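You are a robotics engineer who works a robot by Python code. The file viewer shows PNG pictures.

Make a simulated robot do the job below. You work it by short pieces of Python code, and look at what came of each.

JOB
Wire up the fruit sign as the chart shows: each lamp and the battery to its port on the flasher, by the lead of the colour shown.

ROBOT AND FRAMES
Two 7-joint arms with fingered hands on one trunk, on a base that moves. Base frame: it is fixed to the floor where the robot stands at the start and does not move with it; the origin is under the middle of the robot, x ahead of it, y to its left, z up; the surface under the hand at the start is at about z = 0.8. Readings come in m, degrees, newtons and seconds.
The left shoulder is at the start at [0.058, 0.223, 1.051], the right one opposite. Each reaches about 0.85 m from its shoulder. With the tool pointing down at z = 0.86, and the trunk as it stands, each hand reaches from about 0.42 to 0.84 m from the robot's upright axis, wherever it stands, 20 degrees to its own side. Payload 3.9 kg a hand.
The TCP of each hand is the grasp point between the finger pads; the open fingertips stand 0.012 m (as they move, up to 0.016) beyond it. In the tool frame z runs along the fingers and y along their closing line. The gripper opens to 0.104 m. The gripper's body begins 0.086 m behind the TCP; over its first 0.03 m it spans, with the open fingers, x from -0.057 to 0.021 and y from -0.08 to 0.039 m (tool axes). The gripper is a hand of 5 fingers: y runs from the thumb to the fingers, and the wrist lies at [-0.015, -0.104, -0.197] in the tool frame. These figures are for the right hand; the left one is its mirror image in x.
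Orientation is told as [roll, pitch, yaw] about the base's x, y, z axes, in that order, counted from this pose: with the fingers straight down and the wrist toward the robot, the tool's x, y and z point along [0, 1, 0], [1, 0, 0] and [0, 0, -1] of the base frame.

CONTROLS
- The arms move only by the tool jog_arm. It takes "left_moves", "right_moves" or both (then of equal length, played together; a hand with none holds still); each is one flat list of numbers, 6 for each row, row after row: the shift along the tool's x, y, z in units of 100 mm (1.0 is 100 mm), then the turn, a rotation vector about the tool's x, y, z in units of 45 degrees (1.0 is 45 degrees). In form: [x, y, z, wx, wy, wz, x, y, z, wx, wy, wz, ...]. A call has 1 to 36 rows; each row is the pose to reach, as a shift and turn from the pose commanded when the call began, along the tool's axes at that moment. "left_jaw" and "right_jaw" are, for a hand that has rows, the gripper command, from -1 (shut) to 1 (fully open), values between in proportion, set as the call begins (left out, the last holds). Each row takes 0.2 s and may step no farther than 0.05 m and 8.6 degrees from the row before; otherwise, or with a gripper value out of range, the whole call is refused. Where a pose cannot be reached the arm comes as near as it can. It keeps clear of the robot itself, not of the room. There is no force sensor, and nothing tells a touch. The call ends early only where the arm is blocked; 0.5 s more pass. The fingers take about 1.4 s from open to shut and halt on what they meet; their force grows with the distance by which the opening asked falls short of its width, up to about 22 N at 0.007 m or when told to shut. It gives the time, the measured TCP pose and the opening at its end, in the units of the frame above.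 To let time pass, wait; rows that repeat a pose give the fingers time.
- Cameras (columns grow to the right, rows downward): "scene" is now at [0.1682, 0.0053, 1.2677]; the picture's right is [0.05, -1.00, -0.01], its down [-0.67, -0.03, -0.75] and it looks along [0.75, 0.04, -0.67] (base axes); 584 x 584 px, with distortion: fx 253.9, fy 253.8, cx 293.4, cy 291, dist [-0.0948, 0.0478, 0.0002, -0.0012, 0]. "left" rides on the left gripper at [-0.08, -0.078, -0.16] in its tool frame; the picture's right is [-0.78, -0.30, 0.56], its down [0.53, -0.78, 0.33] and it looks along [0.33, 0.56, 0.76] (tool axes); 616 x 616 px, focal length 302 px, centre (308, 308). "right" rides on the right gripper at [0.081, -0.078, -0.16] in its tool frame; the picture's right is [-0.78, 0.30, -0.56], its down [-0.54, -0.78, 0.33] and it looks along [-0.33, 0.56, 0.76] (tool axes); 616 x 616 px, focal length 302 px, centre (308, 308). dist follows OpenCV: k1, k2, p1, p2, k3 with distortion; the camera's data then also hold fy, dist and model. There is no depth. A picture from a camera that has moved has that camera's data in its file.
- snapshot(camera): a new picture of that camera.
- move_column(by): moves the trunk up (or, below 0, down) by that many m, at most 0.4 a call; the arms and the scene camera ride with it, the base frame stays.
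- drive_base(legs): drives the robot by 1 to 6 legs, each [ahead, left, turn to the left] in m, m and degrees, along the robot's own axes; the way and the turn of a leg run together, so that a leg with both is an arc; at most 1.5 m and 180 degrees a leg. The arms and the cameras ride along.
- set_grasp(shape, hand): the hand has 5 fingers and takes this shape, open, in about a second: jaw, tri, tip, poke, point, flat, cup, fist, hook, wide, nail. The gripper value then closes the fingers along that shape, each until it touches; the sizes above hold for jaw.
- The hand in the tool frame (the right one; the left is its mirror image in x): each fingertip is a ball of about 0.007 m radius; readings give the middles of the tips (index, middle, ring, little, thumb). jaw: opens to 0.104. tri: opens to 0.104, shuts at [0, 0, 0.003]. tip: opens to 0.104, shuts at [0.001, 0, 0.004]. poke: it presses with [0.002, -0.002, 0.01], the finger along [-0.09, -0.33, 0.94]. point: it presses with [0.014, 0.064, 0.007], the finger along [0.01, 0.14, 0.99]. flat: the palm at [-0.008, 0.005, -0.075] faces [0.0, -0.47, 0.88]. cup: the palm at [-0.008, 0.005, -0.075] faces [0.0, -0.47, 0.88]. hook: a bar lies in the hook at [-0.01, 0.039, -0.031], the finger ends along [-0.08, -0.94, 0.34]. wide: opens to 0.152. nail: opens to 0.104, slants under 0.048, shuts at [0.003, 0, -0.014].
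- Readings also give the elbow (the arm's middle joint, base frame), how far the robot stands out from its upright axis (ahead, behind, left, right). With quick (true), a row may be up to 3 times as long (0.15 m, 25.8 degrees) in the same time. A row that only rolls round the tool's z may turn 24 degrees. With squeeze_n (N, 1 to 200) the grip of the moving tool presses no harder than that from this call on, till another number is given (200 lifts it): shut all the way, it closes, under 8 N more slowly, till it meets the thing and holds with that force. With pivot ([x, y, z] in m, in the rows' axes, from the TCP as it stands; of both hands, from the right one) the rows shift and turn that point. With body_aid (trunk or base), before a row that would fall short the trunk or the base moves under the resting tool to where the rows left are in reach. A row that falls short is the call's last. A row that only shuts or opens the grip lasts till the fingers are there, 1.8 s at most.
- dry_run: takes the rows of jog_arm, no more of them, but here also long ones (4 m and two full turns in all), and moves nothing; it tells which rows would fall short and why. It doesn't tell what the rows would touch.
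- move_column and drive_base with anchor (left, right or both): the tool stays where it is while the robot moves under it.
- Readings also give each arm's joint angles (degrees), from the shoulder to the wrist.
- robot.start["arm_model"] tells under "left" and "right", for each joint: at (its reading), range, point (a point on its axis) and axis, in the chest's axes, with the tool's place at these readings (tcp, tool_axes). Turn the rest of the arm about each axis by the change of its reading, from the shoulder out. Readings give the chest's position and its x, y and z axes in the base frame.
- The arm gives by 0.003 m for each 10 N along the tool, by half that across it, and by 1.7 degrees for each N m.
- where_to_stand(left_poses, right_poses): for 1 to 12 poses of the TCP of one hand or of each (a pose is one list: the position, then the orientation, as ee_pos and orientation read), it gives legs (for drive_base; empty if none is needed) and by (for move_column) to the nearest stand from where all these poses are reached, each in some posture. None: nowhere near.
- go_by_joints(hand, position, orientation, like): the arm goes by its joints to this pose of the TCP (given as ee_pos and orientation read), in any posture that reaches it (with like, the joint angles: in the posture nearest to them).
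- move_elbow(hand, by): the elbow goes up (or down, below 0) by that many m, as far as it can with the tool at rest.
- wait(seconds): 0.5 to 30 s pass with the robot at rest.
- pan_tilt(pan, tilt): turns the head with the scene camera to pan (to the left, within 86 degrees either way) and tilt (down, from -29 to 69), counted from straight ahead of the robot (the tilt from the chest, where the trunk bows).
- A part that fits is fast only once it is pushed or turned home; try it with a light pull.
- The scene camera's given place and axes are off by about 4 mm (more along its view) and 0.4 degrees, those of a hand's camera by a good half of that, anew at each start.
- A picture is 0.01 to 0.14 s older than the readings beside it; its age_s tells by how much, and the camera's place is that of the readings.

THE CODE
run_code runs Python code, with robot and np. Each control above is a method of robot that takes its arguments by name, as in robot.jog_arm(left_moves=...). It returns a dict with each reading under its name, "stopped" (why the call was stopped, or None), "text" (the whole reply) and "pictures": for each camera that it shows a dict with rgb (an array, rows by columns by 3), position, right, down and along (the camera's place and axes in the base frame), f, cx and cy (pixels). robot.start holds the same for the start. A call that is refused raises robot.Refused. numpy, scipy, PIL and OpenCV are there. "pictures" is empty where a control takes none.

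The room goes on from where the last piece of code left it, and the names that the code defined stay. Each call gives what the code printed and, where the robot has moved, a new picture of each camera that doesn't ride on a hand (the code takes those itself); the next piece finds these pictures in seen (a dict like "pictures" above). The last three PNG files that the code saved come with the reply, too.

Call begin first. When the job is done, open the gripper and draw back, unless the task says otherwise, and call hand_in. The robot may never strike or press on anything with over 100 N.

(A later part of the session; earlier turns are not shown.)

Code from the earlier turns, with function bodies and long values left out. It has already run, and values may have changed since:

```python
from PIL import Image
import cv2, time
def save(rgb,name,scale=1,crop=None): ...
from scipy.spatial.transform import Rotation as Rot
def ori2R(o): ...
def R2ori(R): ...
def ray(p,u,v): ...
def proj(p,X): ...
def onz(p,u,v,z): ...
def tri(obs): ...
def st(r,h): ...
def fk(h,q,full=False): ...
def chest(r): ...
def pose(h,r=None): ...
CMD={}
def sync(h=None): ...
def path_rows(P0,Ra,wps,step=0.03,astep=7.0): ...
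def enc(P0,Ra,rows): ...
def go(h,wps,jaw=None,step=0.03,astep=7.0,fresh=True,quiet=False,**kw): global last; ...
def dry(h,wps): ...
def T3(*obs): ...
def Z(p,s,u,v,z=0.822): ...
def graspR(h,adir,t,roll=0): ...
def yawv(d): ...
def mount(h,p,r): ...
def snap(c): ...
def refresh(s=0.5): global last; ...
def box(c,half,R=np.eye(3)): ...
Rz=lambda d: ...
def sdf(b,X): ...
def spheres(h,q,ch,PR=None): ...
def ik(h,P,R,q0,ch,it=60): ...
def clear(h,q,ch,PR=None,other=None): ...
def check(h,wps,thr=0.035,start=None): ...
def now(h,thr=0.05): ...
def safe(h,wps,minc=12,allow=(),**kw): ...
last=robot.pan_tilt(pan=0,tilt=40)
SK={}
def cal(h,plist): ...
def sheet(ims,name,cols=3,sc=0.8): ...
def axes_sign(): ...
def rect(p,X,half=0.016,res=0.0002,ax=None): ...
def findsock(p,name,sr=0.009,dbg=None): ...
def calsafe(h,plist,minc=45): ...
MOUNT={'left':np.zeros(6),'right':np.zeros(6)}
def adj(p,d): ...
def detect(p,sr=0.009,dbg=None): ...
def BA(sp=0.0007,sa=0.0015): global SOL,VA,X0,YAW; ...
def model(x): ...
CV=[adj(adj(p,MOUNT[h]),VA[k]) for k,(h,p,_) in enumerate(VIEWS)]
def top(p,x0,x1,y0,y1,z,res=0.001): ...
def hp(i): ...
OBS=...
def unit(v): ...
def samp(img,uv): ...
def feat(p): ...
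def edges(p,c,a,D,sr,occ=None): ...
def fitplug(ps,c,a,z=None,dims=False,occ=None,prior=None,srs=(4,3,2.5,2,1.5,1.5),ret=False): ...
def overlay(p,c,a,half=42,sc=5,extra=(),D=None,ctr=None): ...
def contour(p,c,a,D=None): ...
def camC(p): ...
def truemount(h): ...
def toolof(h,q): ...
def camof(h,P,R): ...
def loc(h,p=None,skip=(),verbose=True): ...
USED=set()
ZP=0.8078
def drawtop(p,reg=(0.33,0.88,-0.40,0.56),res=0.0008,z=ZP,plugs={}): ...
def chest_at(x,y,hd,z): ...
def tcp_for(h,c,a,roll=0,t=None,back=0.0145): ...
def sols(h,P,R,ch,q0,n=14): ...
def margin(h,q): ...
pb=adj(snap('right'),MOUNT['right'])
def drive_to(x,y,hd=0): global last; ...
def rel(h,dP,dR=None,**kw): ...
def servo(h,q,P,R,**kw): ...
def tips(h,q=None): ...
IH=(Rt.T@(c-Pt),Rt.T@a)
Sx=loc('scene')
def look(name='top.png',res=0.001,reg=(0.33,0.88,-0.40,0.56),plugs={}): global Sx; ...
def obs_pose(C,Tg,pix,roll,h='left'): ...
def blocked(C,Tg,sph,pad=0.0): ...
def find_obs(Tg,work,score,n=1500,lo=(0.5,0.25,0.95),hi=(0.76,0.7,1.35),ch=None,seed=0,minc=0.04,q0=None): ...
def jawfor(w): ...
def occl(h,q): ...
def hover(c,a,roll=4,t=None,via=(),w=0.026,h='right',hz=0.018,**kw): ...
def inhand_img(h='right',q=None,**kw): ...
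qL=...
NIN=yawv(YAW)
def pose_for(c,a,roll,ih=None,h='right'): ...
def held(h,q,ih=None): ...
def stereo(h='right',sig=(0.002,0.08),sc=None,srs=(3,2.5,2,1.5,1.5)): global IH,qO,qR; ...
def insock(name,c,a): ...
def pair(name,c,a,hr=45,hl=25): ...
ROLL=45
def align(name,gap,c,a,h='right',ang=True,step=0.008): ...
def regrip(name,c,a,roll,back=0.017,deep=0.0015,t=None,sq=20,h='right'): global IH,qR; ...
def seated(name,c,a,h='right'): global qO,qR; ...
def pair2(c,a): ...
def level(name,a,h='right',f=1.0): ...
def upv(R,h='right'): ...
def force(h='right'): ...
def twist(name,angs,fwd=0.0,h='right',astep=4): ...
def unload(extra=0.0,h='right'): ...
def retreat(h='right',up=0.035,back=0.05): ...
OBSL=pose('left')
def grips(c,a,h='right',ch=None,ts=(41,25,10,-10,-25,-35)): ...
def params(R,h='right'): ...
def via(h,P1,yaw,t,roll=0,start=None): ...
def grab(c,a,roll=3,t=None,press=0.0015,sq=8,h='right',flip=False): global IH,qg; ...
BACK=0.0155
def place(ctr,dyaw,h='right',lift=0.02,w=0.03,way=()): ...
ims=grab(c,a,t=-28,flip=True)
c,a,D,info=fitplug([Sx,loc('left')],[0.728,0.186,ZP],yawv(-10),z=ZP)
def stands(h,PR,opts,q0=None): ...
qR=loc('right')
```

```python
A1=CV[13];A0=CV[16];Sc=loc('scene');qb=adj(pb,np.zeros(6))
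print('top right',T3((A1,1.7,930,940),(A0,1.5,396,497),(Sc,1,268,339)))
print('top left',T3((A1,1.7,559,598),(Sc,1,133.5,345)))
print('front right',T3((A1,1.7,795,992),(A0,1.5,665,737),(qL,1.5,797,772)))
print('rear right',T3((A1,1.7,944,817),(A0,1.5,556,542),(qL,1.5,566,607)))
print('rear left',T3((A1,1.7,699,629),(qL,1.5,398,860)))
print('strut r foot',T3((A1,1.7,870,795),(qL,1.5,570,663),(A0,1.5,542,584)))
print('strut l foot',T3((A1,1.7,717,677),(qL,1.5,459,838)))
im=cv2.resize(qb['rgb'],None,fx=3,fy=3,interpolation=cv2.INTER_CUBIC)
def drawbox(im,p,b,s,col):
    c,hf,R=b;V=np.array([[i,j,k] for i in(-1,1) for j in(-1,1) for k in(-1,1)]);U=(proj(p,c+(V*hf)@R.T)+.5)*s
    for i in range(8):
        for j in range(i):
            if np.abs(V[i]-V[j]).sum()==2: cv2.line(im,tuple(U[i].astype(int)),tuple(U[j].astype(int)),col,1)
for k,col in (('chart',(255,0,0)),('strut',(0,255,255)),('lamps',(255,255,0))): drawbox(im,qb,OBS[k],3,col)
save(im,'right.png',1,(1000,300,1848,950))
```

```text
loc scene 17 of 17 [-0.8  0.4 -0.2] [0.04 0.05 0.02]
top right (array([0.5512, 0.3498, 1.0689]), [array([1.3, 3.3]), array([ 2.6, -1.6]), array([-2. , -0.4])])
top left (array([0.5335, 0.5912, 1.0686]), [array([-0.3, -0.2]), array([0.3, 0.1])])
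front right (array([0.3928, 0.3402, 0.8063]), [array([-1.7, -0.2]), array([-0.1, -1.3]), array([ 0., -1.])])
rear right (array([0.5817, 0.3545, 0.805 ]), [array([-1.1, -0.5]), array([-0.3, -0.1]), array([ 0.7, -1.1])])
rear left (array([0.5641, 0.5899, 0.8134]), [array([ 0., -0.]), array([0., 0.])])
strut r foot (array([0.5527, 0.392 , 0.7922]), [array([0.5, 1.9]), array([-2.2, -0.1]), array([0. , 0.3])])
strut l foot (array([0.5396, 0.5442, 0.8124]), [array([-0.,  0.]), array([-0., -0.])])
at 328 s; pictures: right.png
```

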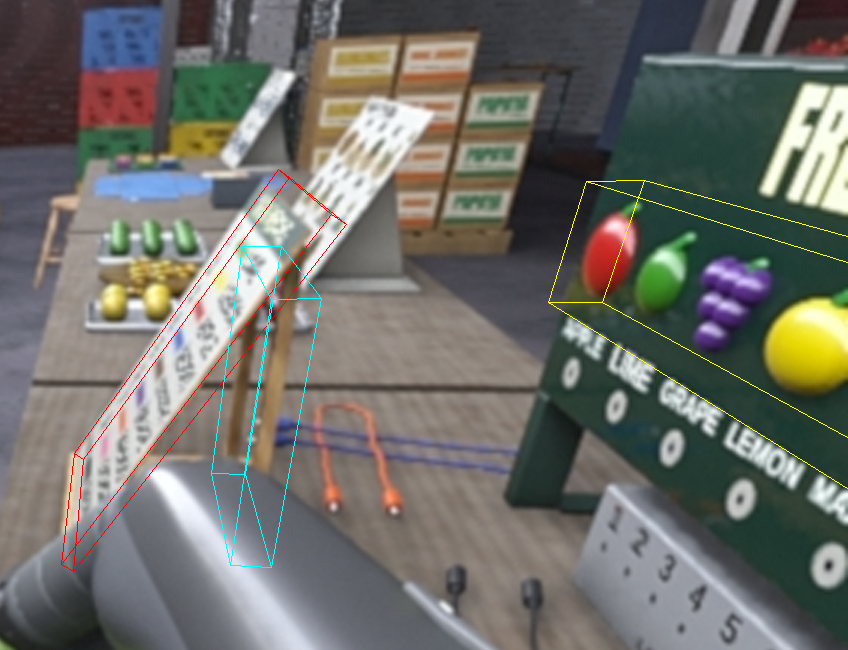

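```python
tr=T3((A1,1.7,930,940),(qb,3,1308,548),(Sc,1,268,339));tl=T3((A1,1.7,559,598),(Sc,1,133.5,345),(qb,3,1272,500))
print(tr,tl)
print('strut r top',T3((A1,1.7,838,847),(qb,3,1291,565)))
save(A1['rgb'],'left.png',3,(310,330,580,600))
```

```text
(array([0.5527, 0.3482, 1.06  ]), [array([4.6, 0.6]), array([ 0.7, -1.3]), array([-0.8,  2. ])]) (array([0.5384, 0.5971, 1.0577]), [array([ 3.9, -4.2]), array([0.8, 1.5]), array([-1.9, -1.5])])
strut r top (array([0.5468, 0.3905, 1.0384]), [array([ 0.4, -0.2]), array([-0.2, -0. ])])
at 328 s; pictures: left.png
```

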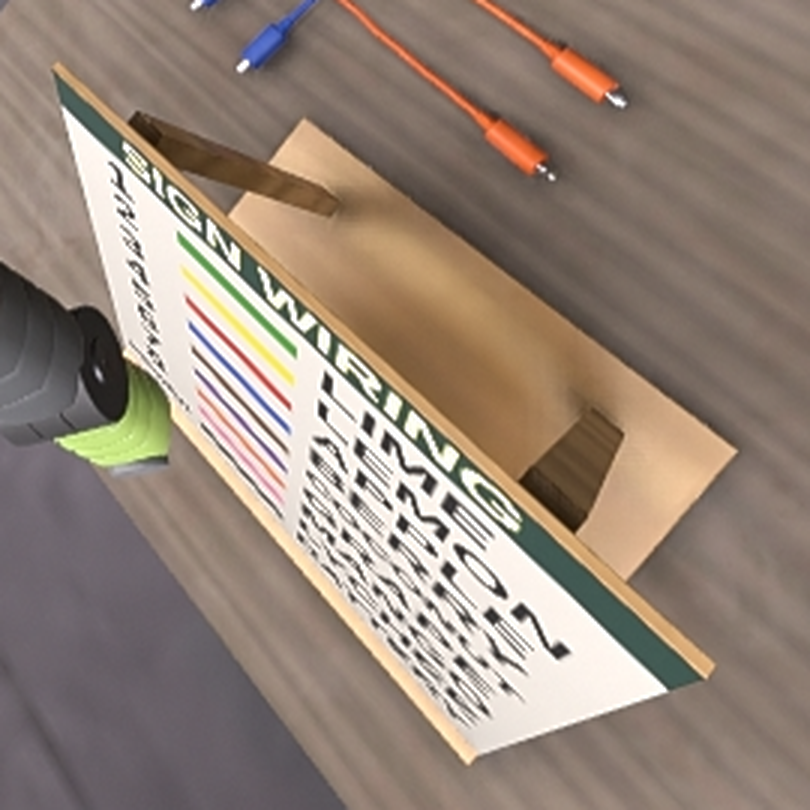

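```python
OBS['chart']=box([0.466,0.465,0.9385],[0.005,0.124,0.156],Rz(4)@Rot.from_euler('y',31,degrees=True).as_matrix())
OBS['strut']=box([0.55,0.391,0.92],[0.01,0.009,0.122],Rz(4));OBS['strut2']=box([0.539,0.548,0.92],[0.01,0.009,0.122],Rz(4))
OBS['cbase']=box([0.479,0.466,0.804],[0.098,0.122,0.004],Rz(4))
safe('right',via('right',[0.62,-0.05,0.96],30,38))
drive_to(0.17,0.42)
am=Rz(5)@a
P,R=tcp_for('right',c,am,3,38)
print(check('right',[(P+[0,-0.03,0.08],R),(P,R)],.05))
if hover(c,am,roll=3,t=38,via=[(P+[0,-0.04,0.09],R)],minc=15):
    print(now('right'))
    q=loc('right');c,a,D,info=fitplug([q],c,a,z=ZP,occ=occl('right',q));print(c,a,info)
    sheet([q['rgb'],overlay(q,c,a,50,6)],'sheet.png',2,1)
```

```text
right at [ 0.6209 -0.0491  0.959 ] err mm [ 0.9  0.9 -1. ] deg 0.2 open 0.0299 q [29.0, 77.1, -47.9, 128.8, 18.1, -69.4, 134.8]
base [0.172, 0.4241, -0.1] None {} {}
({'table:itip': -3, 'table:palm': 24, 'chart:wrist': 25, 'strut:wrist': 27}, np.float64(0.0), array([  38.,   23.,  -58.,   84.,   -5., -100.,  155.]))
NOT MOVED right {'chart:wrist': 5} 0.0 [  39.   24.  -58.   87.   -4. -102.  154.] every row is in reach
at 333 s; pictures: scene
```

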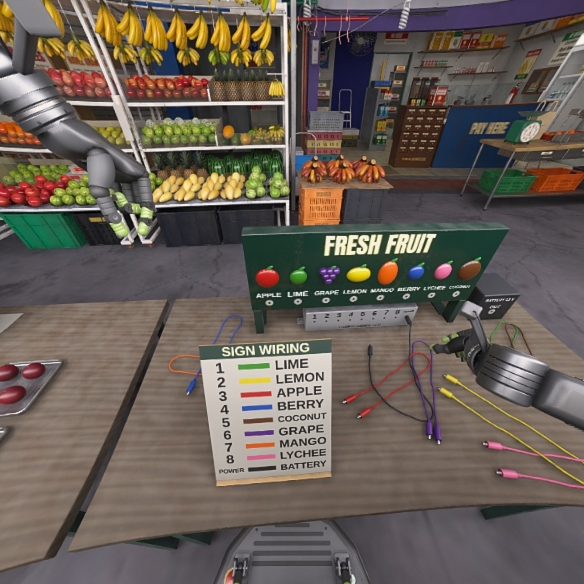

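```python
TIPS=('table:itip','table:ttip','table:idip','table:tip','table:ipip')
def hover(c,a,roll=3,t=None,via=(),w=0.026,h='right',hz=0.018,app=(0,0,0.07),**kw):
    P,R=tcp_for(h,c,a,roll if h=='right' else -roll,t,BACK)
    return safe(h,list(via)+[(P+np.array(app),R),(P+[0,0,hz],R)],jaw=jawfor(w),allow=TIPS,**kw)
if hover(c,am,t=38,app=(0,-0.04,0.05),minc=15):
    print(now('right'))
    ims=grab(c,a,t=38)
    print(now('right'))
    rel('right',[0,-0.012,0.015],step=0.008);rel('right',[0,-0.05,0.04],step=0.015)
    ims.append(inhand_img());sheet(ims,'sheet.png',4,.9)
```

```text
clearance {'table:itip': 15, 'chart:wrist': 25, 'strut:wrist': 27}
right at [0.7122 0.191  0.8278] err mm [ 2.5  2.1 -0.4] deg 0.2 open 0.027 q [38.5, 23.7, -57.6, 87.3, -4.5, -102.7, 154.4]
{'table:itip': 15, 'table:palm': 42, 'chart:wrist': 26, 'strut:wrist': 25}
  plug [0.7278 0.1869 0.8078] [ 0.9753 -0.221   0.    ] [(25, 22)] n 10
  plug [0.7293 0.1883 0.8078] [ 0.9751 -0.2215  0.0001] [(22, 19)] n 9
  tool err before closing [ 0.1 -0.2  2.2]
  tool err closed [ 0.2 -1.6  2. ] open 0.0078
  in hand (array([ 0.0111, -0.0009,  0.0145]), array([0.7854, 0.0551, 0.6166])) [(25, 14)]
{'table:itip': -2, 'table:palm': 25, 'chart:wrist': 37, 'strut:wrist': 20}
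right at [0.7129 0.1791 0.8226] err mm [ 1.9 -1.8 -2.1] deg 0.2 open 0.0085 q [33.2, 18.0, -46.2, 84.0, -14.0, -103.5, 149.3]
right at [0.7118 0.127  0.8662] err mm [ 0.8 -3.9  1.5] deg 0.2 open 0.0085 q [33.2, 24.9, -41.2, 91.6, -10.7, -105.2, 143.5]
at 343 s; pictures: scene, sheet.png
```

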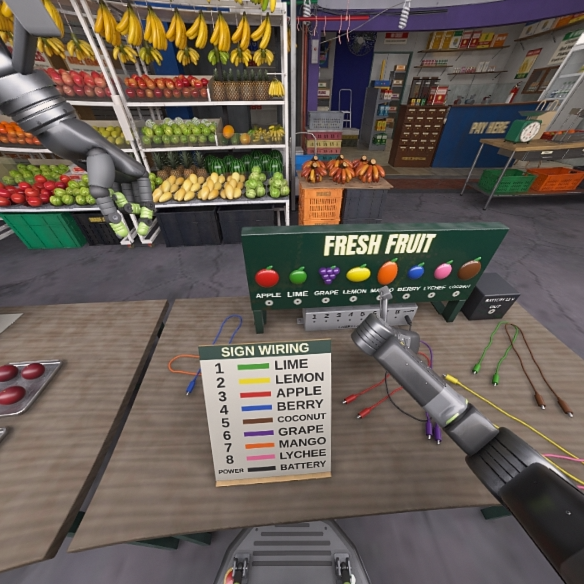

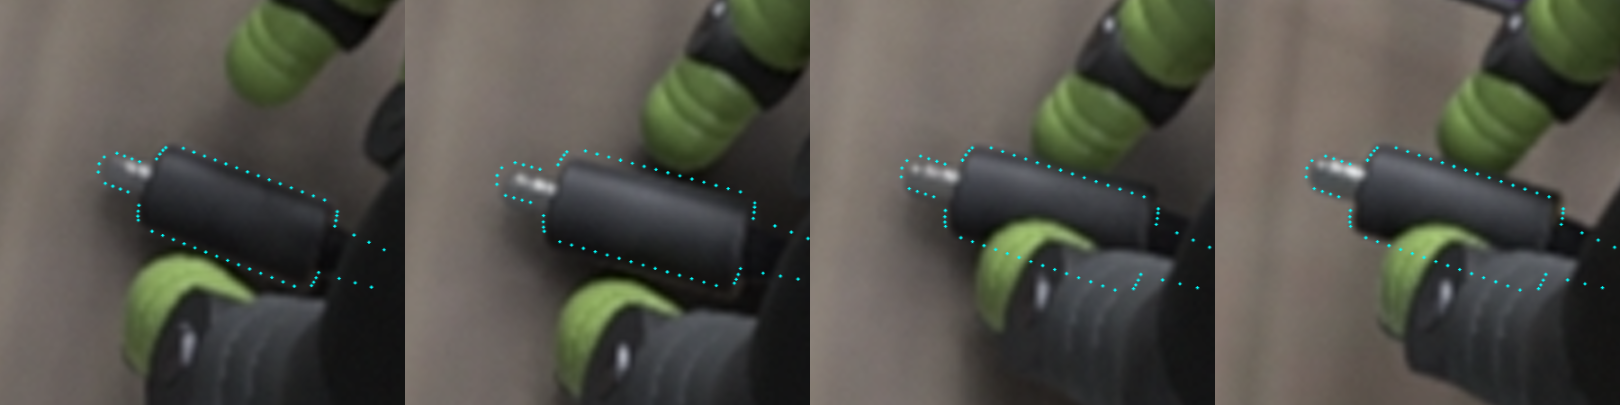

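```python
w=via('right',[0.70,0.14,0.95],50,40)
w+=[(np.array([0.70,0.19,1.12]),graspR('right',yawv(60),40))]
safe('right',w,step=0.02,minc=20)
look();sheet([inhand_img()],'sheet.png',1,.8)
```

```text
right at [0.6995 0.1903 1.1178] err mm [-0.5  0.3 -2.2] deg 0.1 open 0.0062 q [54.4, 56.9, -36.7, 116.9, 50.9, -74.3, 89.4]
at 349 s; pictures: scene, top.png, sheet.png
```

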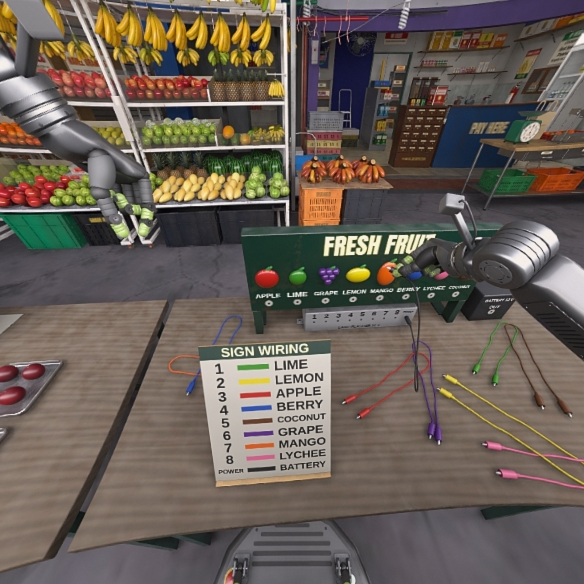

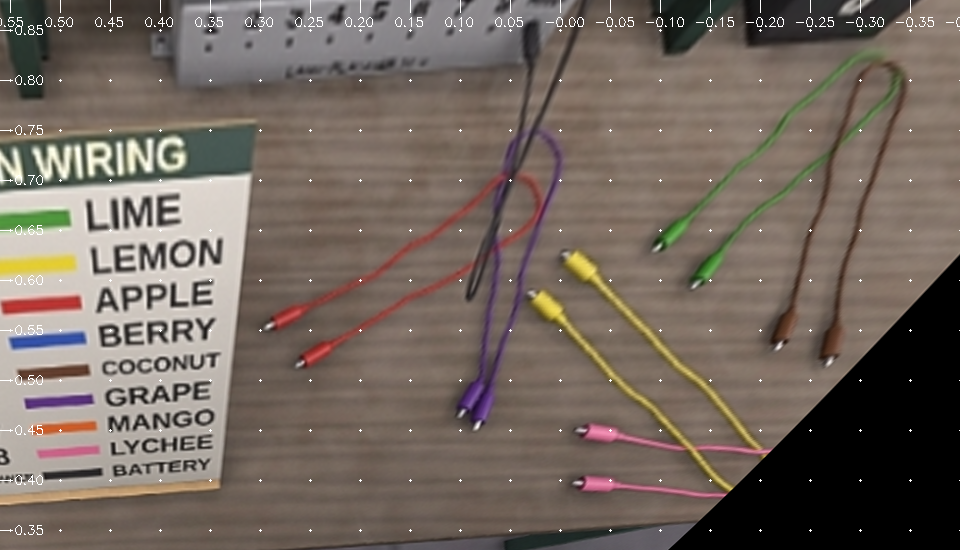

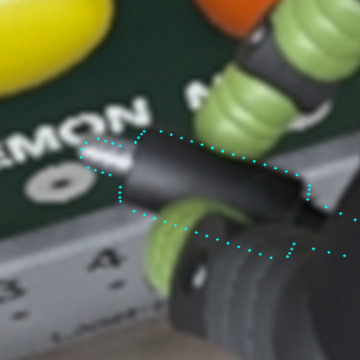

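```python
safe('right',via('right',[0.68,0.17,1.15],45,40),step=0.02)
drive_to(0.19,0.04)
name='batt'
sh=np.array([0.025,-0.28,0])
safe('left',[(OBSL[0]+sh+[0,0.03,0.15],OBSL[1]),(OBSL[0]+sh+[0,-0.03,0],OBSL[1])],minc=30)
w=via('right',[0.72,-0.22,0.97],20,40,25)+[pose_for(SK[name]-NIN*0.04,NIN,ROLL)]
if safe('right',w,step=0.015,allow=TIPS):
    c,a=stereo(sig=(0.003,0.15),srs=(4,3,2.5,2,1.5,1.5));print(insock(name,c,a))
    sheet(pair(name,c,a),'sheet.png',2,1)
```

```text
right at [0.6797 0.1715 1.1499] err mm [-0.3  1.5 -0.1] deg 0.4 open 0.005 q [58.7, 56.3, -36.2, 123.7, 44.0, -90.6, 104.7]
base [0.1919, 0.033, 0.3] None {} {}
left at [0.6749 0.0324 1.0093] err mm [0.3 0.3 1.8] deg 0.0 open 0.0136 q [86.5, 22.4, -84.6, 83.2, 88.2, -72.0, 41.2]
  clearance {'table:ipip': 23}
right at [ 0.7836 -0.2621  0.8486] err mm [0.7 0.8 0.5] deg 0.1 open 0.0 q [32.7, 40.7, -33.5, 83.4, 41.8, -62.3, 131.2]
  loc right 1 of 1 [1.3 0.4 0.1] [-0.01  0.02 -0.  ]
  loc left 3 of 3 [-0.1  1.3 -1.7] [0.01 0.04 0.04]
  stereo [(5, 3), (13, 8)] moved mm [-1.2 -2.8 -0.8] deg 15.3 IH (array([0.0108, 0.0015, 0.0125]), array([0.6935, 0.3013, 0.6544])) open 0.0
tip: gap 31.7 right 2.7 up -2.1 mm; axis right 6.8 up -13.4 deg
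at 365 s; pictures: scene, sheet.png
```

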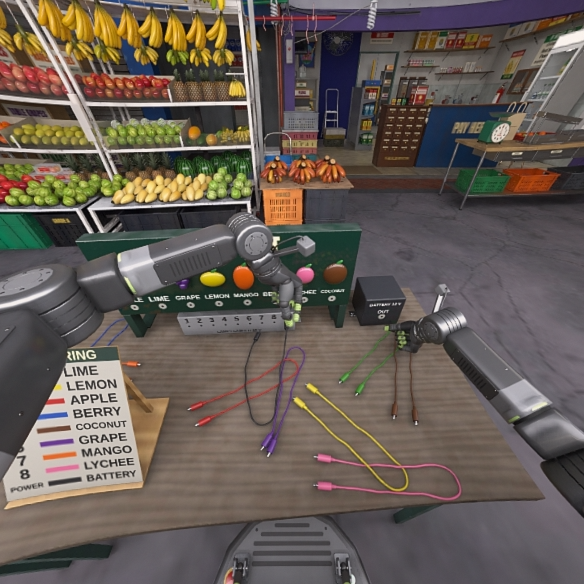

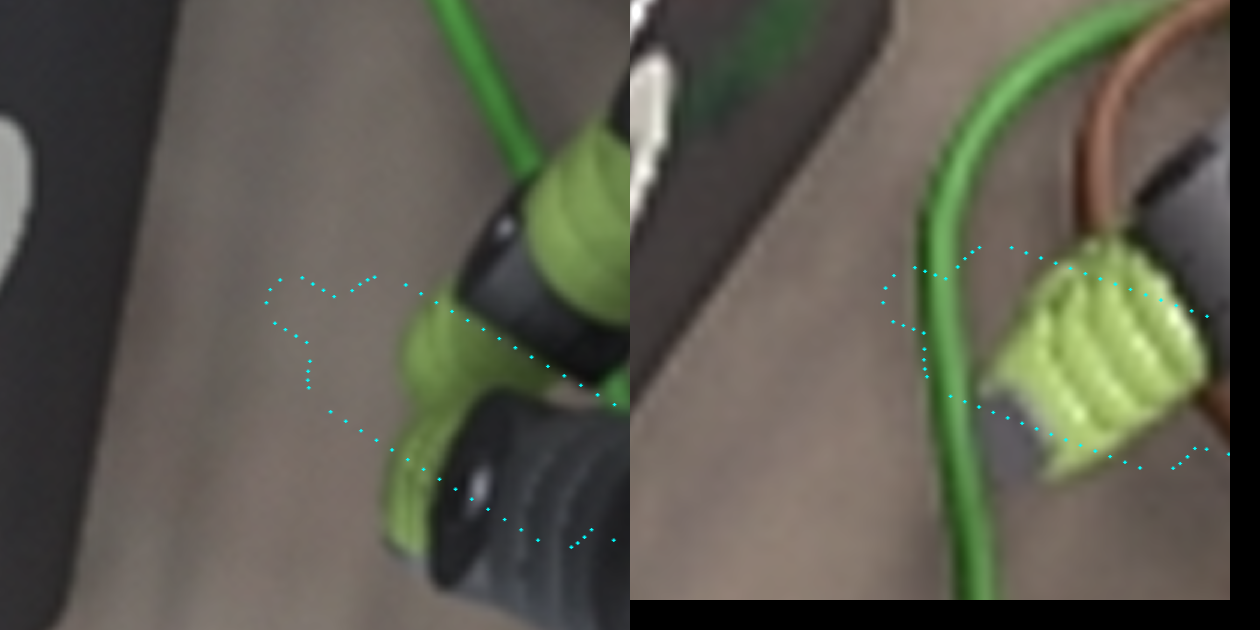

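```python
go('right',[pose('right')],jaw=-0.4)
safe('right',via('right',[0.66,-0.2,0.98],40,40,20),allow=TIPS)
safe('left',[(pose('left')[0]+[-0.05,0.05,0.2],OBSL[1])],minc=30)
look()
# bring the right fingertips 13 cm before the left camera, seen along the tool x
qO=loc('left',verbose=False);o,d=ray(qO,480,250);print(o,d)
for dist in (0.16,0.2):
  Pf=o+d*dist
  for ang in range(0,360,30):
    x=-d;z0=unit(np.cross(x,[0,0,1.]));z=Rot.from_rotvec(x*np.radians(ang)).apply(z0);R=np.c_[x,np.cross(z,x),z]
    c_,e,q=check('right',[(Pf,R)],0.03)
    if e<0.003: print(dist,ang,Pf,c_,q)
```

```text
right at [ 0.7836 -0.2623  0.8486] err mm [ 0.  -0.2  0. ] deg 0.0 open 0.0308 q [32.7, 40.7, -33.5, 83.4, 41.7, -62.3, 131.3]
right at [ 0.6609 -0.2003  0.9826] err mm [ 0.9 -0.3  2.6] deg 0.1 open 0.0311 q [33.3, 58.5, -36.0, 124.5, 41.5, -77.0, 119.4]
left at [0.6243 0.0811 1.2066] err mm [-0.4 -1.2 -2.7] deg 0.0 open 0.0136 q [104.6, 29.5, -74.5, 89.0, 103.9, -90.7, 44.9]
[0.6035 0.0585 1.394 ] [-0.067  -0.4415 -0.8948]
0.16 0 [ 0.5928 -0.0121  1.2508] {} [  47.   -7.  -66.  118.  -87. -115.   98.]
0.16 90 [ 0.5928 -0.0121  1.2508] {} [ 63.  42. -32. 135.  59. -76. 108.]
0.16 120 [ 0.5928 -0.0121  1.2508] {} [ 64.  39. -29. 113.  96. -74.  77.]
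0.16 150 [ 0.5928 -0.0121  1.2508] {} [ 68.  26. -32.  86. 118. -93.  57.]
0.16 180 [ 0.5928 -0.0121  1.2508] {'arm:imcp/iprox': 29} [  76.   13.  -40.   57.  133. -115.   45.]
0.16 330 [ 0.5928 -0.0121  1.2508] {'arm:tmcp/ttip': 28} [  43.  -16.  -58.   91. -114. -115.  108.]
0.2 0 [ 0.5901 -0.0298  1.215 ] {} [  42.   -2.  -68.  120.  -88. -115.  103.]
0.2 90 [ 0.5901 -0.0298  1.215 ] {} [ 55.  48. -31. 138.  57. -69. 106.]
0.2 120 [ 0.5901 -0.0298  1.215 ] {} [ 57.  44. -29. 115.  98. -70.  72.]
0.2 150 [ 0.5901 -0.0298  1.215 ] {} [ 64.  30. -32.  88. 118. -92.  53.]
0.2 180 [ 0.5901 -0.0298  1.215 ] {} [  72.   16.  -42.   60.  133. -115.   41.]
0.2 330 [ 0.5901 -0.0298  1.215 ] {} [  37.  -13.  -58.   94. -116. -115.  112.]
at 373 s; pictures: scene, top.png
```

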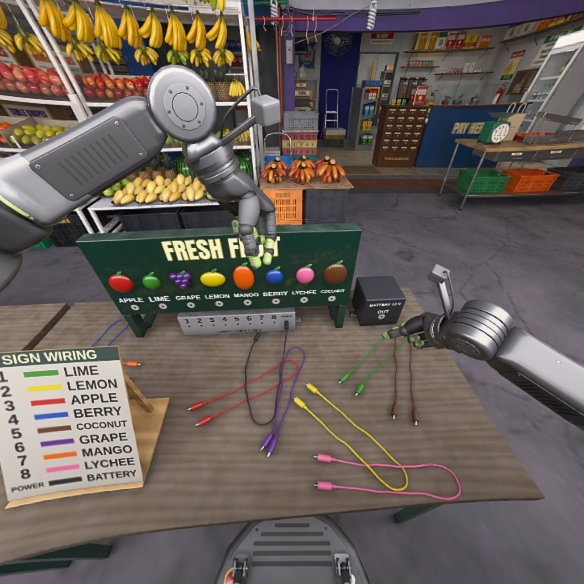

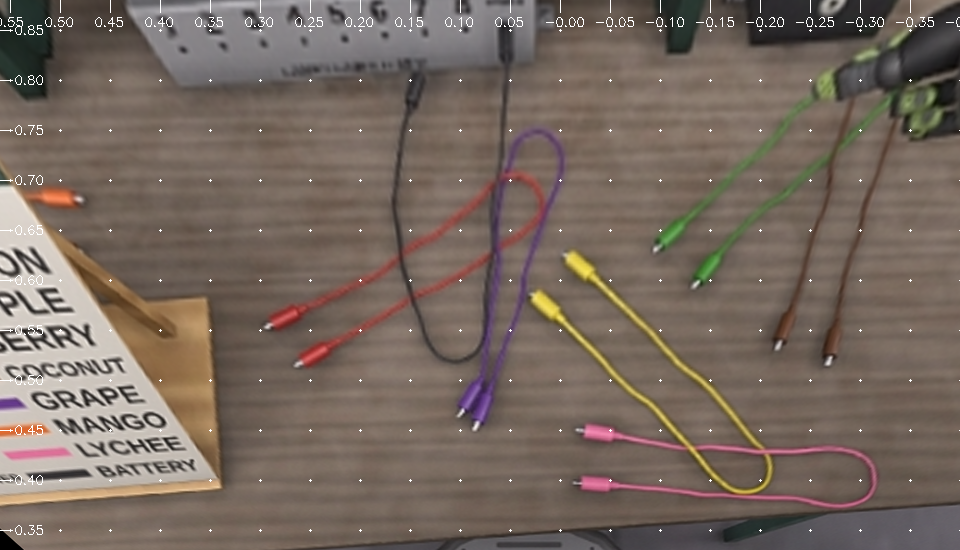

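```python
Pf=o+d*0.16;x=-d;z0=unit(np.cross(x,[0,0,1.]));z=Rot.from_rotvec(x*np.radians(110)).apply(z0);Rf=np.c_[x,np.cross(z,x),z]
ims=[]
def fview():
    qO=adj(snap('left'),MOUNT['left']);qR=adj(snap('right'),MOUNT['right']);P,R=toolof('right',qR);f=np.array(last['right_fingertips'])
    ctr=P+R@((f[0]+f[4])/2);print(last['right_opening'],f[0],f[4])
    im,g,uv=rect(qO,ctr,0.045,0.00015,(R[:,1],-R[:,2]))
    for k in (0,4):
        dd=P+R@f[k]-ctr;u=(int((dd@R[:,1]+.045)/.00015),int((dd@R[:,2]+.045)/.00015));cv2.circle(im,u,2,(255,0,0),-1);cv2.circle(im,u,int(.007/.00015),(255,0,0),1)
    return im
if safe('right',[(Pf+[0,-0.1,-0.05],Rf),(Pf,Rf)],jaw=jawfor(0.012),minc=25):
    ims.append(fview())
    rel('right',[0,-0.06,0],quiet=True);last=robot.set_grasp(shape='nail',hand='right');rel('right',[0,0,0],jaw=jawfor(0.026),quiet=True);rel('right',[0,0.06,0],quiet=True)
    ims.append(fview());rel('right',[0,0,0],jaw=jawfor(0.012),quiet=True);ims.append(fview())
    sheet(ims,'sheet.png',3,.9)
```

```text
right at [ 0.5926 -0.0126  1.2503] err mm [-0.2 -0.5 -0.5] deg 0.3 open 0.0142 q [65.3, 45.0, -33.3, 121.3, 87.5, -66.9, 86.9]
0.0142 [0.0011 0.013  0.0046] [ 0.0001 -0.0145  0.0033]
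0.0263 [ 0.0023  0.0202 -0.0142] [ 0.0019 -0.021  -0.0149]
0.0146 [ 0.003   0.0139 -0.0141] [ 0.0016 -0.0156 -0.0157]
at 383 s; pictures: scene, sheet.png
```

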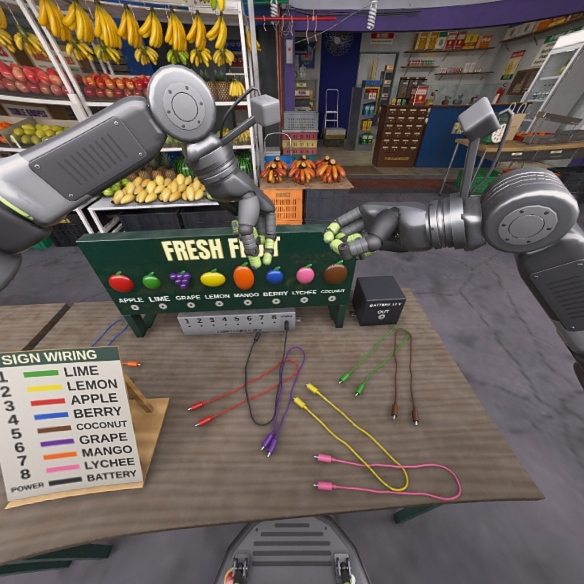

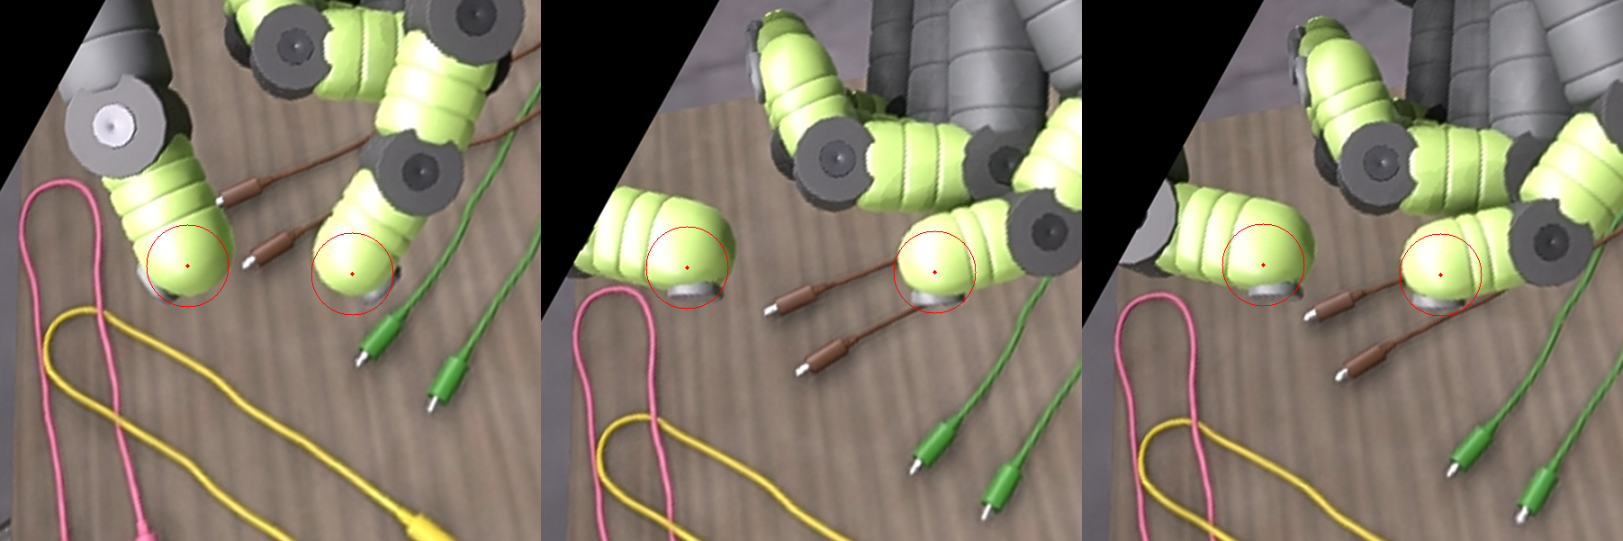

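```python
rel('right',[0,-0.1,-0.04],quiet=True)
last=robot.set_grasp(shape='tip',hand='right');sync()
safe('left',[(np.array([0.58,0.28,1.25]),OBSL[1])],minc=30)
safe('right',via('right',[0.60,-0.2,1.05],45,40),jaw=jawfor(0.026))
drive_to(0.19,0.38)
look();qO=loc('left')
c,a,D,info=fitplug([Sx],[0.800,0.144,ZP],yawv(-17),z=ZP);print(c,a,info)
for t in (41,44):
    P,R=tcp_for('right',c,Rz(8)@a,1,t,BACK);print(check('right',[(P+[-0.05,-0.03,0.08],R),(P,R)],.04))
sheet([overlay(Sx,c,a,20,10)],'sheet.png',1,1)
```

```text
left at [0.5802 0.281  1.2494] err mm [ 0.2  1.  -0.6] deg 0.0 open 0.0136 q [106.1, 55.3, -66.9, 93.3, 111.5, -104.7, 28.5]
NOT MOVED right {} 0.0052 [ 32.  64. -32. 144.  30. -87. 117.] right hand would fall short: row 4 (row 4: joint 4 at its end (1 is at the shoulder); short by 0.03 m and 9.0 degrees; the last pose is in reach with the trunk moved by 0.05 m; with body_aid the robot looks for a place from which the rows are in reach)
base [0.1894, 0.381, 0.3] None {} {}
  loc left 14 of 14 [-0.3  1.  -0.2] [0.01 0.05 0.09]
[0.8037 0.1419 0.8078] [ 0.9669 -0.2553  0.    ] [(50, 45)]
({'table:itip': -2, 'table:palm': 21, 'sign:cam': 28, 'lamps:cam': 8, 'flasher:ttip': 13}, np.float64(0.0), array([ 41.,  16., -55.,  69., -11., -91., 152.]))
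({'table:itip': -2, 'table:palm': 17, 'sign:cam': 37, 'lamps:cam': 17, 'flasher:ttip': 13}, np.float64(0.0), array([ 39.,  15., -53.,  69., -16., -90., 154.]))
at 391 s; pictures: scene, top.png, sheet.png
```

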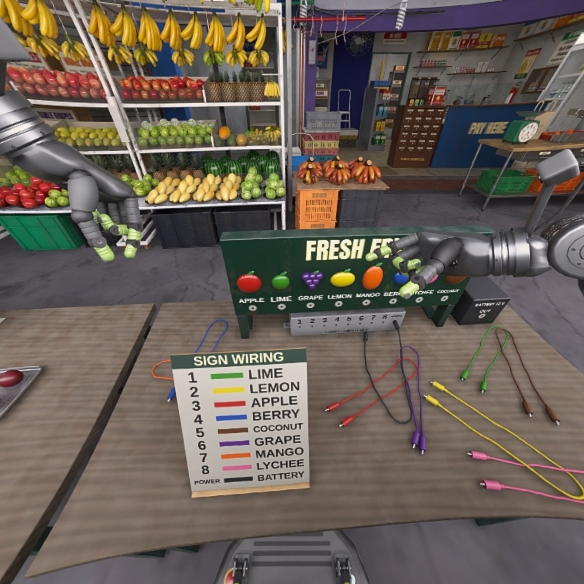

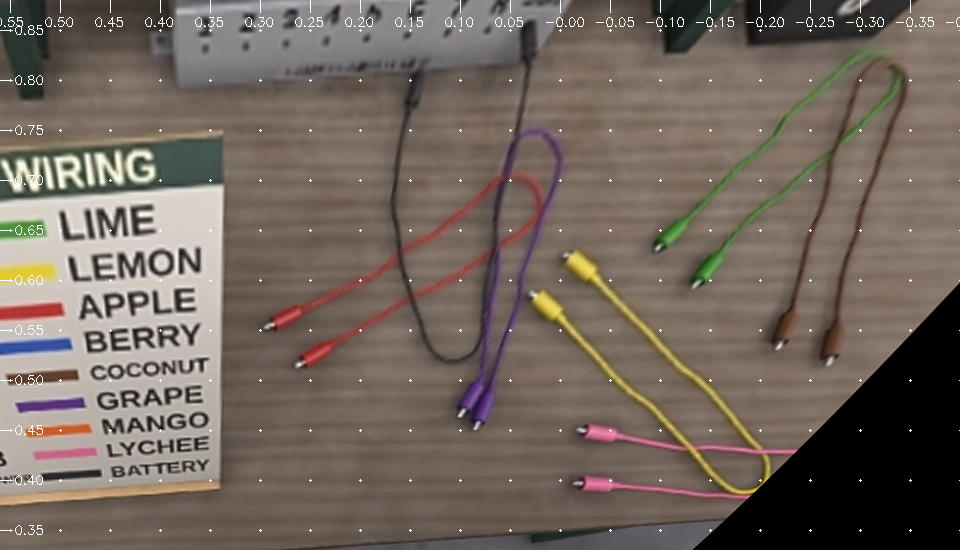

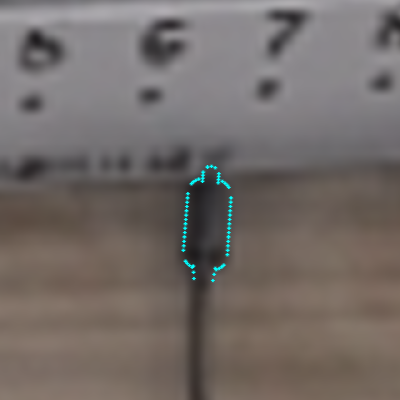

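```python
class Halt(Exception): pass
_safe=safe
def safe(*a,**k):
    if not _safe(*a,**k): raise Halt('move not made or stopped')
    return True
def plugged(name):
    USED.add(name);OBS['in_'+name]=box(SK[name]-NIN*0.017,[0.018,0.006,0.006],Rz(4))
plugged('p9')
n_,r_,u_=axes_sign()
ims=[]
for nm,views in (('coconut',(CV[0],CV[5])),('mango',(CV[0],CV[8])),('lemon',(CV[17],qL)),('grape',(CV[16],qL))):
    X=SK[nm]+[0,0,0.088]
    for p in views:
        v=unit(X-p['position']);im,g,uv=rect(p,X,0.06,0.0004);cv2.putText(im,'%.2f %.2f %.2f'%(v@n_,v@r_,v[2]),(2,15),0,.5,(255,255,255),1);ims.append(im)
sheet(ims,'sheet.png',4,1)
```

```text
at 391 s; pictures: sheet.png
```

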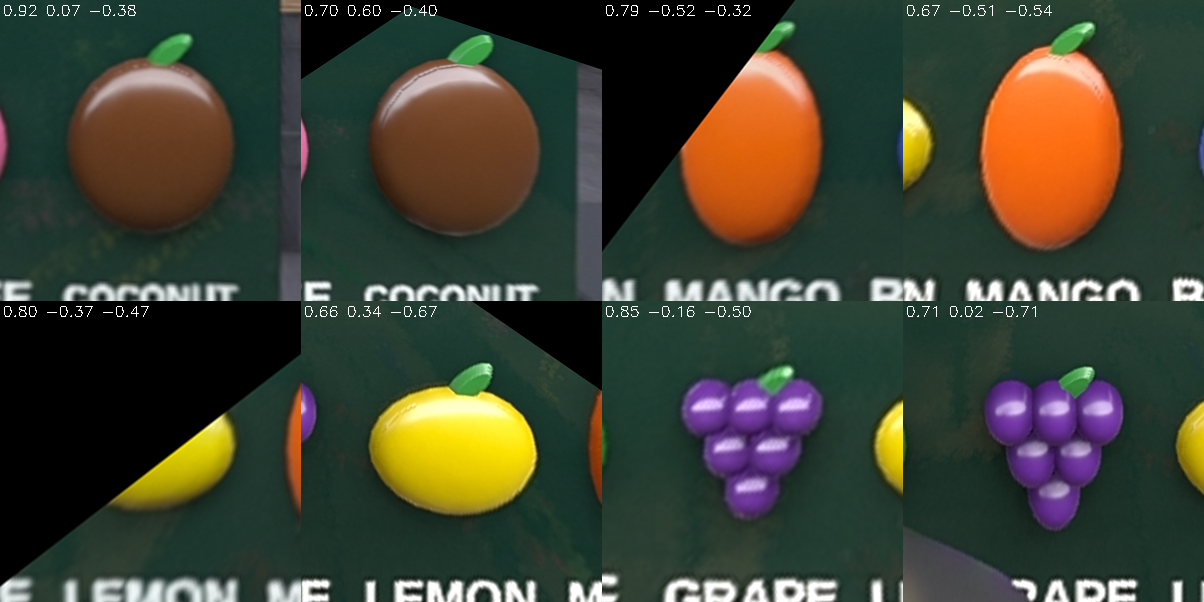

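```python
OBS['lamps']=box([0.808,0.2044,1.028],[0.015,0.32,0.045],Rz(4))
safe('right',via('right',[0.68,0.12,1.05],50,42),jaw=jawfor(0.026))
safe('right',via('right',[0.72,0.10,0.92],0,42))
hover(c,a,roll=1,t=43,app=(-0.03,-0.01,0.05),minc=10)
ims=grab(c,a,roll=1,t=43,sq=3)
def tipd(h='right'):
    f=np.array(last[h+'_fingertips']);return round(np.linalg.norm(f[0]-f[4])*1000,1),last[h+'_opening']
rel('right',[-0.01,0,0.012],step=0.008,quiet=True);ims.append(inhand_img());print(tipd())
for k in range(2):
    safe('right',via('right',[0.70,0.05,0.86],30,43),step=0.02,allow=TIPS,quiet=True);print(tipd())
    safe('right',via('right',[0.72,0.12,0.85],0,43),step=0.02,allow=TIPS,quiet=True);ims.append(inhand_img());print(tipd())
sheet(ims,'sheet.png',3,.9)
```

```text
right at [0.6795 0.1205 1.0512] err mm [-0.5  0.5  1.2] deg 0.4 open 0.0289 q [34.0, 62.8, -30.9, 127.9, 34.8, -71.2, 105.7]
right at [0.7197 0.1012 0.9215] err mm [-0.3  1.2  1.5] deg 0.3 open 0.0288 q [33.6, 32.4, -45.0, 106.2, -8.9, -104.7, 137.7]
NOT MOVED right {'lamps:cam': 6} 0.0 [ 41.  11. -49.  66. -18. -97. 154.] every row is in reach
Traceback (most recent call last):
  File "code63", line 5, in <module>
    hover(c,a,roll=1,t=43,app=(-0.03,-0.01,0.05),minc=10)
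    ~~~~~^^^^^^^^^^^^^^^^^^^^^^^^^^^^^^^^^^^^^^^^^^^^^^^^
  File "code56", line 5, in hover
    return safe(h,list(via)+[(P+np.array(app),R),(P+[0,0,hz],R)],jaw=jawfor(w),allow=TIPS,**kw)
  File "code62", line 5, in safe
    if not _safe(*a,**k): raise Halt('move not made or stopped')
                          ^^^^^^^^^^^^^^^^^^^^^^^^^^^^^^^^^^^^^^
Halt: move not made or stopped
at 395 s; pictures: scene
```

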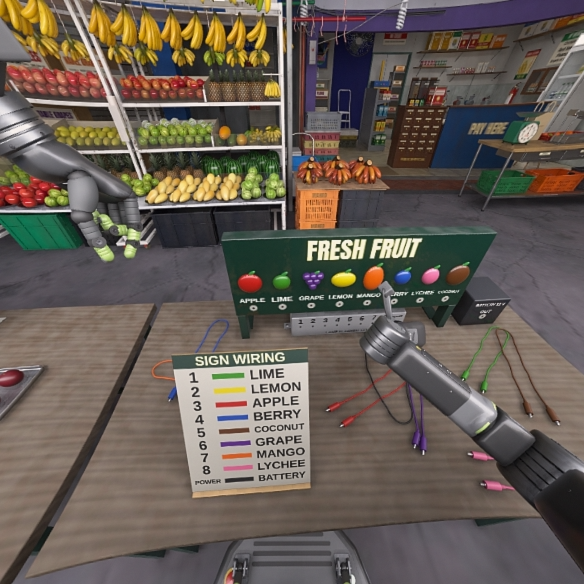

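```python
def grab(c,a,roll=1,t=None,press=0.001,sq=3,h='right',flip=False,dyaw=0):
    global IH,qg
    roll=roll if h=='right' else -roll
    def tf(c,a):
        b=Rz(dyaw)@a
        return tcp_for(h,c-a*0.014,-b,roll,t,0) if flip else tcp_for(h,c-a*BACK,b,roll,t,0)
    q=loc(h,verbose=False);c,a,D,info=fitplug([q],c,a,z=ZP,occ=occl(h,q));print('  plug',c,a,info,'n',q['n'])
    ims=[overlay(q,c,a,45,5)]
    P,R=tf(c,a)
    servo(h,q,P+[0,0,0.006],R,step=0.008,quiet=True)
    q=loc(h,verbose=False);c,a,D,info=fitplug([q],c,a,z=ZP,occ=occl(h,q));print('  plug',c,a,info,'n',q['n'])
    P,R=tf(c,a)
    servo(h,q,P+[0,0,0.0025],R,step=0.008,jaw=jawfor(0.021),quiet=True)
    rel(h,[0,0,-0.002-press],quiet=True)
    q=loc(h,verbose=False);c,a,D,info=fitplug([q],c,a,z=ZP,occ=occl(h,q));P,R=tf(c,a)
    print('  tool err before closing',np.round((toolof(h,q)[0]-P)*1000,1));ims.append(overlay(q,c,a,45,5))
    rel(h,[0,0,0],jaw=-1,squeeze_n=sq,quiet=True);refresh(1.5)
    q=qg=loc(h,verbose=False);Pt,Rt=toolof(h,q);print('  tool err closed',np.round((Pt-P)*1000,1),'open',last[h+'_opening'])
    c,a,D,info=fitplug([q],c,a,z=ZP,occ=occl(h,q));IH=(Rt.T@(c-Pt),Rt.T@a);print('  in hand',IH,info);ims.append(overlay(q,c,a,45,5))
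    return ims
def tipd(h='right'):
    f=np.array(last[h+'_fingertips']);return float(round(np.linalg.norm(f[0]-f[4])*1000,1)),last[h+'_opening']
hover(c,Rz(6)@a,roll=1,t=44,app=(-0.03,-0.01,0.05),minc=10)
ims=grab(c,a,roll=1,t=44,sq=3,dyaw=6)
rel('right',[-0.01,0,0.012],step=0.008,quiet=True);ims.append(inhand_img());print(tipd())
for k in range(2):
    safe('right',via('right',[0.70,0.05,0.86],30,43),step=0.02,allow=TIPS,quiet=True);print(tipd())
    safe('right',via('right',[0.72,0.12,0.85],0,43),step=0.02,allow=TIPS,quiet=True);ims.append(inhand_img());print(tipd())
sheet(ims,'sheet.png',3,.9)
```

```text
clearance {'table:itip': 16, 'sign:cam': 34, 'lamps:cam': 19, 'flasher:ttip': 12}
right at [0.7871 0.1444 0.8259] err mm [ 1.5 -0.2 -2.1] deg 0.2 open 0.0288 q [38.4, 14.4, -49.2, 71.8, -18.0, -93.1, 151.5]
  plug [0.804  0.1435 0.8078] [ 0.9626 -0.271   0.    ] [(16, 13)] n 9
  plug [0.8024 0.1439 0.8078] [ 0.9641 -0.2655 -0.    ] [(16, 14)] n 9
  tool err before closing [-1.6 -0.6  1.4]
  tool err closed [-2.1 -2.3  1.7] open 0.0081
  in hand (array([ 0.013 , -0.0012,  0.0179]), array([0.7188, 0.0654, 0.6922])) [(20, 19)]
(24.9, 0.0073)
  clearance {'table:itip': 13, 'table:palm': 33}
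(24.9, 0.011)
(24.9, 0.0111)
(23.8, 0.0111)
(23.8, 0.0111)
at 412 s; pictures: scene, sheet.png
```

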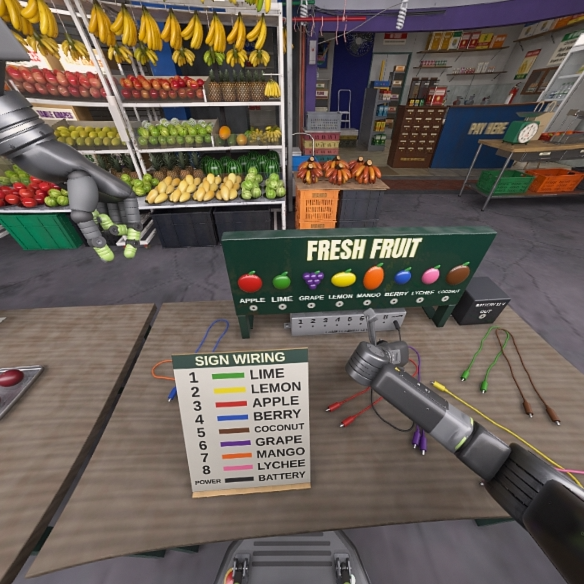

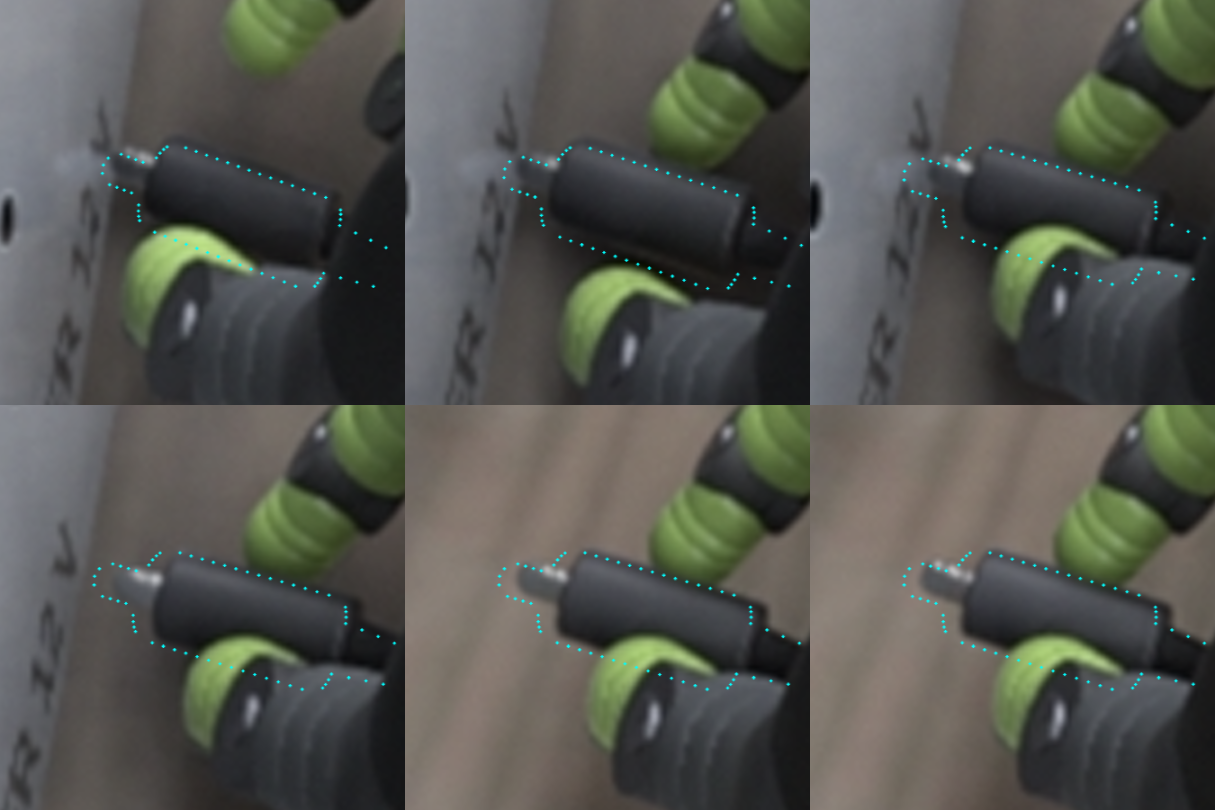

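```python
def escore(p,c,a,occ):
    X,N,W=contour(p,c,a);u=proj(p,X);n=proj(p,X+N*1e-4)-u;n/=np.linalg.norm(n,axis=1)[:,None]
    F=samp(feat(p),u[:,None]+n[:,None]*np.array([-.9,.9])[None,:,None]);g=np.sqrt(np.linalg.norm(F[:,1]-F[:,0],axis=1))
    w=W.copy();w[:28]*=.6;w[42:58]*=1.6
    if occ is not None:
        o=p['position'];dd=X-o;L=np.linalg.norm(dd,axis=1);dd=dd/L[:,None]
        for C,r in zip(*occ):
            s=dd@(C-o);w*=~((np.linalg.norm(o+dd*s[:,None]-C,axis=1)<r)&(s<L+0.002))
    return (g*w).sum()/(w.sum()+4)
_fit=fitplug
def fitplug(ps,c,a,z=None,occ=None,prior=None,search=(0.004,0.002,6),**k):
    c=np.array(c,float);a=unit(a)
    if search:
        e=unit(np.cross(a,[0,0,1.] if z is not None else unit(c-ps[0]['position'])));ax=np.cross(a,e);best=[]
        for s in np.arange(-search[0],search[0]+1e-9,0.001):
            for l in np.arange(-search[1],search[1]+1e-9,0.001):
                for an in np.arange(-search[2],search[2]+1e-9,3):
                    a2=Rot.from_rotvec(ax*np.radians(an)).apply(a);c2=c-a*.014+a*s+e*l+a2*.014
                    best.append((sum(escore(p,c2,a2,occ) for p in ps),c2,a2))
        _,c,a=max(best,key=lambda x:x[0]);k.setdefault('srs',(2,1.5,1.5,1.2))
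    return _fit(ps,c,a,z=z,occ=occ,prior=prior,**k)
def own(h='right',q=None):
    """refit the held plug in the hand's own picture; depth stays as it was"""
    global IH
    q=q or adj(snap(h),MOUNT[h]);c0,a0=held(h,q);v=unit(c0-q['position'])
    pr=lambda c,a:np.r_[((c-a*.014)-(c0-a0*.014))@v/0.0003,(a-a0)@v/0.01]
    c,a,D,info=fitplug([q],c0,a0,occ=occl(h,q),prior=pr,search=(0.004,0.001,6))
    P,R=toolof(h,q);IH=(R.T@(c-P),R.T@a)
    print('  own',info,'shift mm %.1f deg %.1f'%(np.linalg.norm(c-a*.014-c0+a0*.014)*1000,np.degrees(np.arccos(min(1,a@a0)))),tipd(h))
    if last[h+'_opening']<0.004: raise Halt('plug lost')
    return overlay(q,c,a,45,5)
t0=time.time();ims=[own()];print(time.time()-t0)
safe('right',via('right',[0.70,0.10,1.08],30,42),step=0.02);ims.append(own())
safe('right',via('right',[0.70,0.0,1.10],25,42,15),step=0.02);ims.append(own())
sheet(ims,'sheet.png',3,.9)
```

```text
own [(25, 25)] shift mm 2.4 deg 2.0 (23.8, 0.0111)
2.53059720993042
right at [0.6988 0.0995 1.081 ] err mm [-1.2 -0.5  1. ] deg 0.1 open 0.0 q [42.0, 51.3, -31.2, 126.6, 23.7, -96.0, 114.1]
  own [(12, 8)] shift mm 1.4 deg 7.5 (17.0, 0.0)
Traceback (most recent call last):
  File "code65", line 34, in <module>
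    safe('right',via('right',[0.70,0.10,1.08],30,42),step=0.02);ims.append(own())
                                                                           ~~~^^
  File "code65", line 31, in own
    if last[h+'_opening']<0.004: raise Halt('plug lost')
                                 ^^^^^^^^^^^^^^^^^^^^^^^
Halt: plug lost
at 415 s; pictures: scene
```

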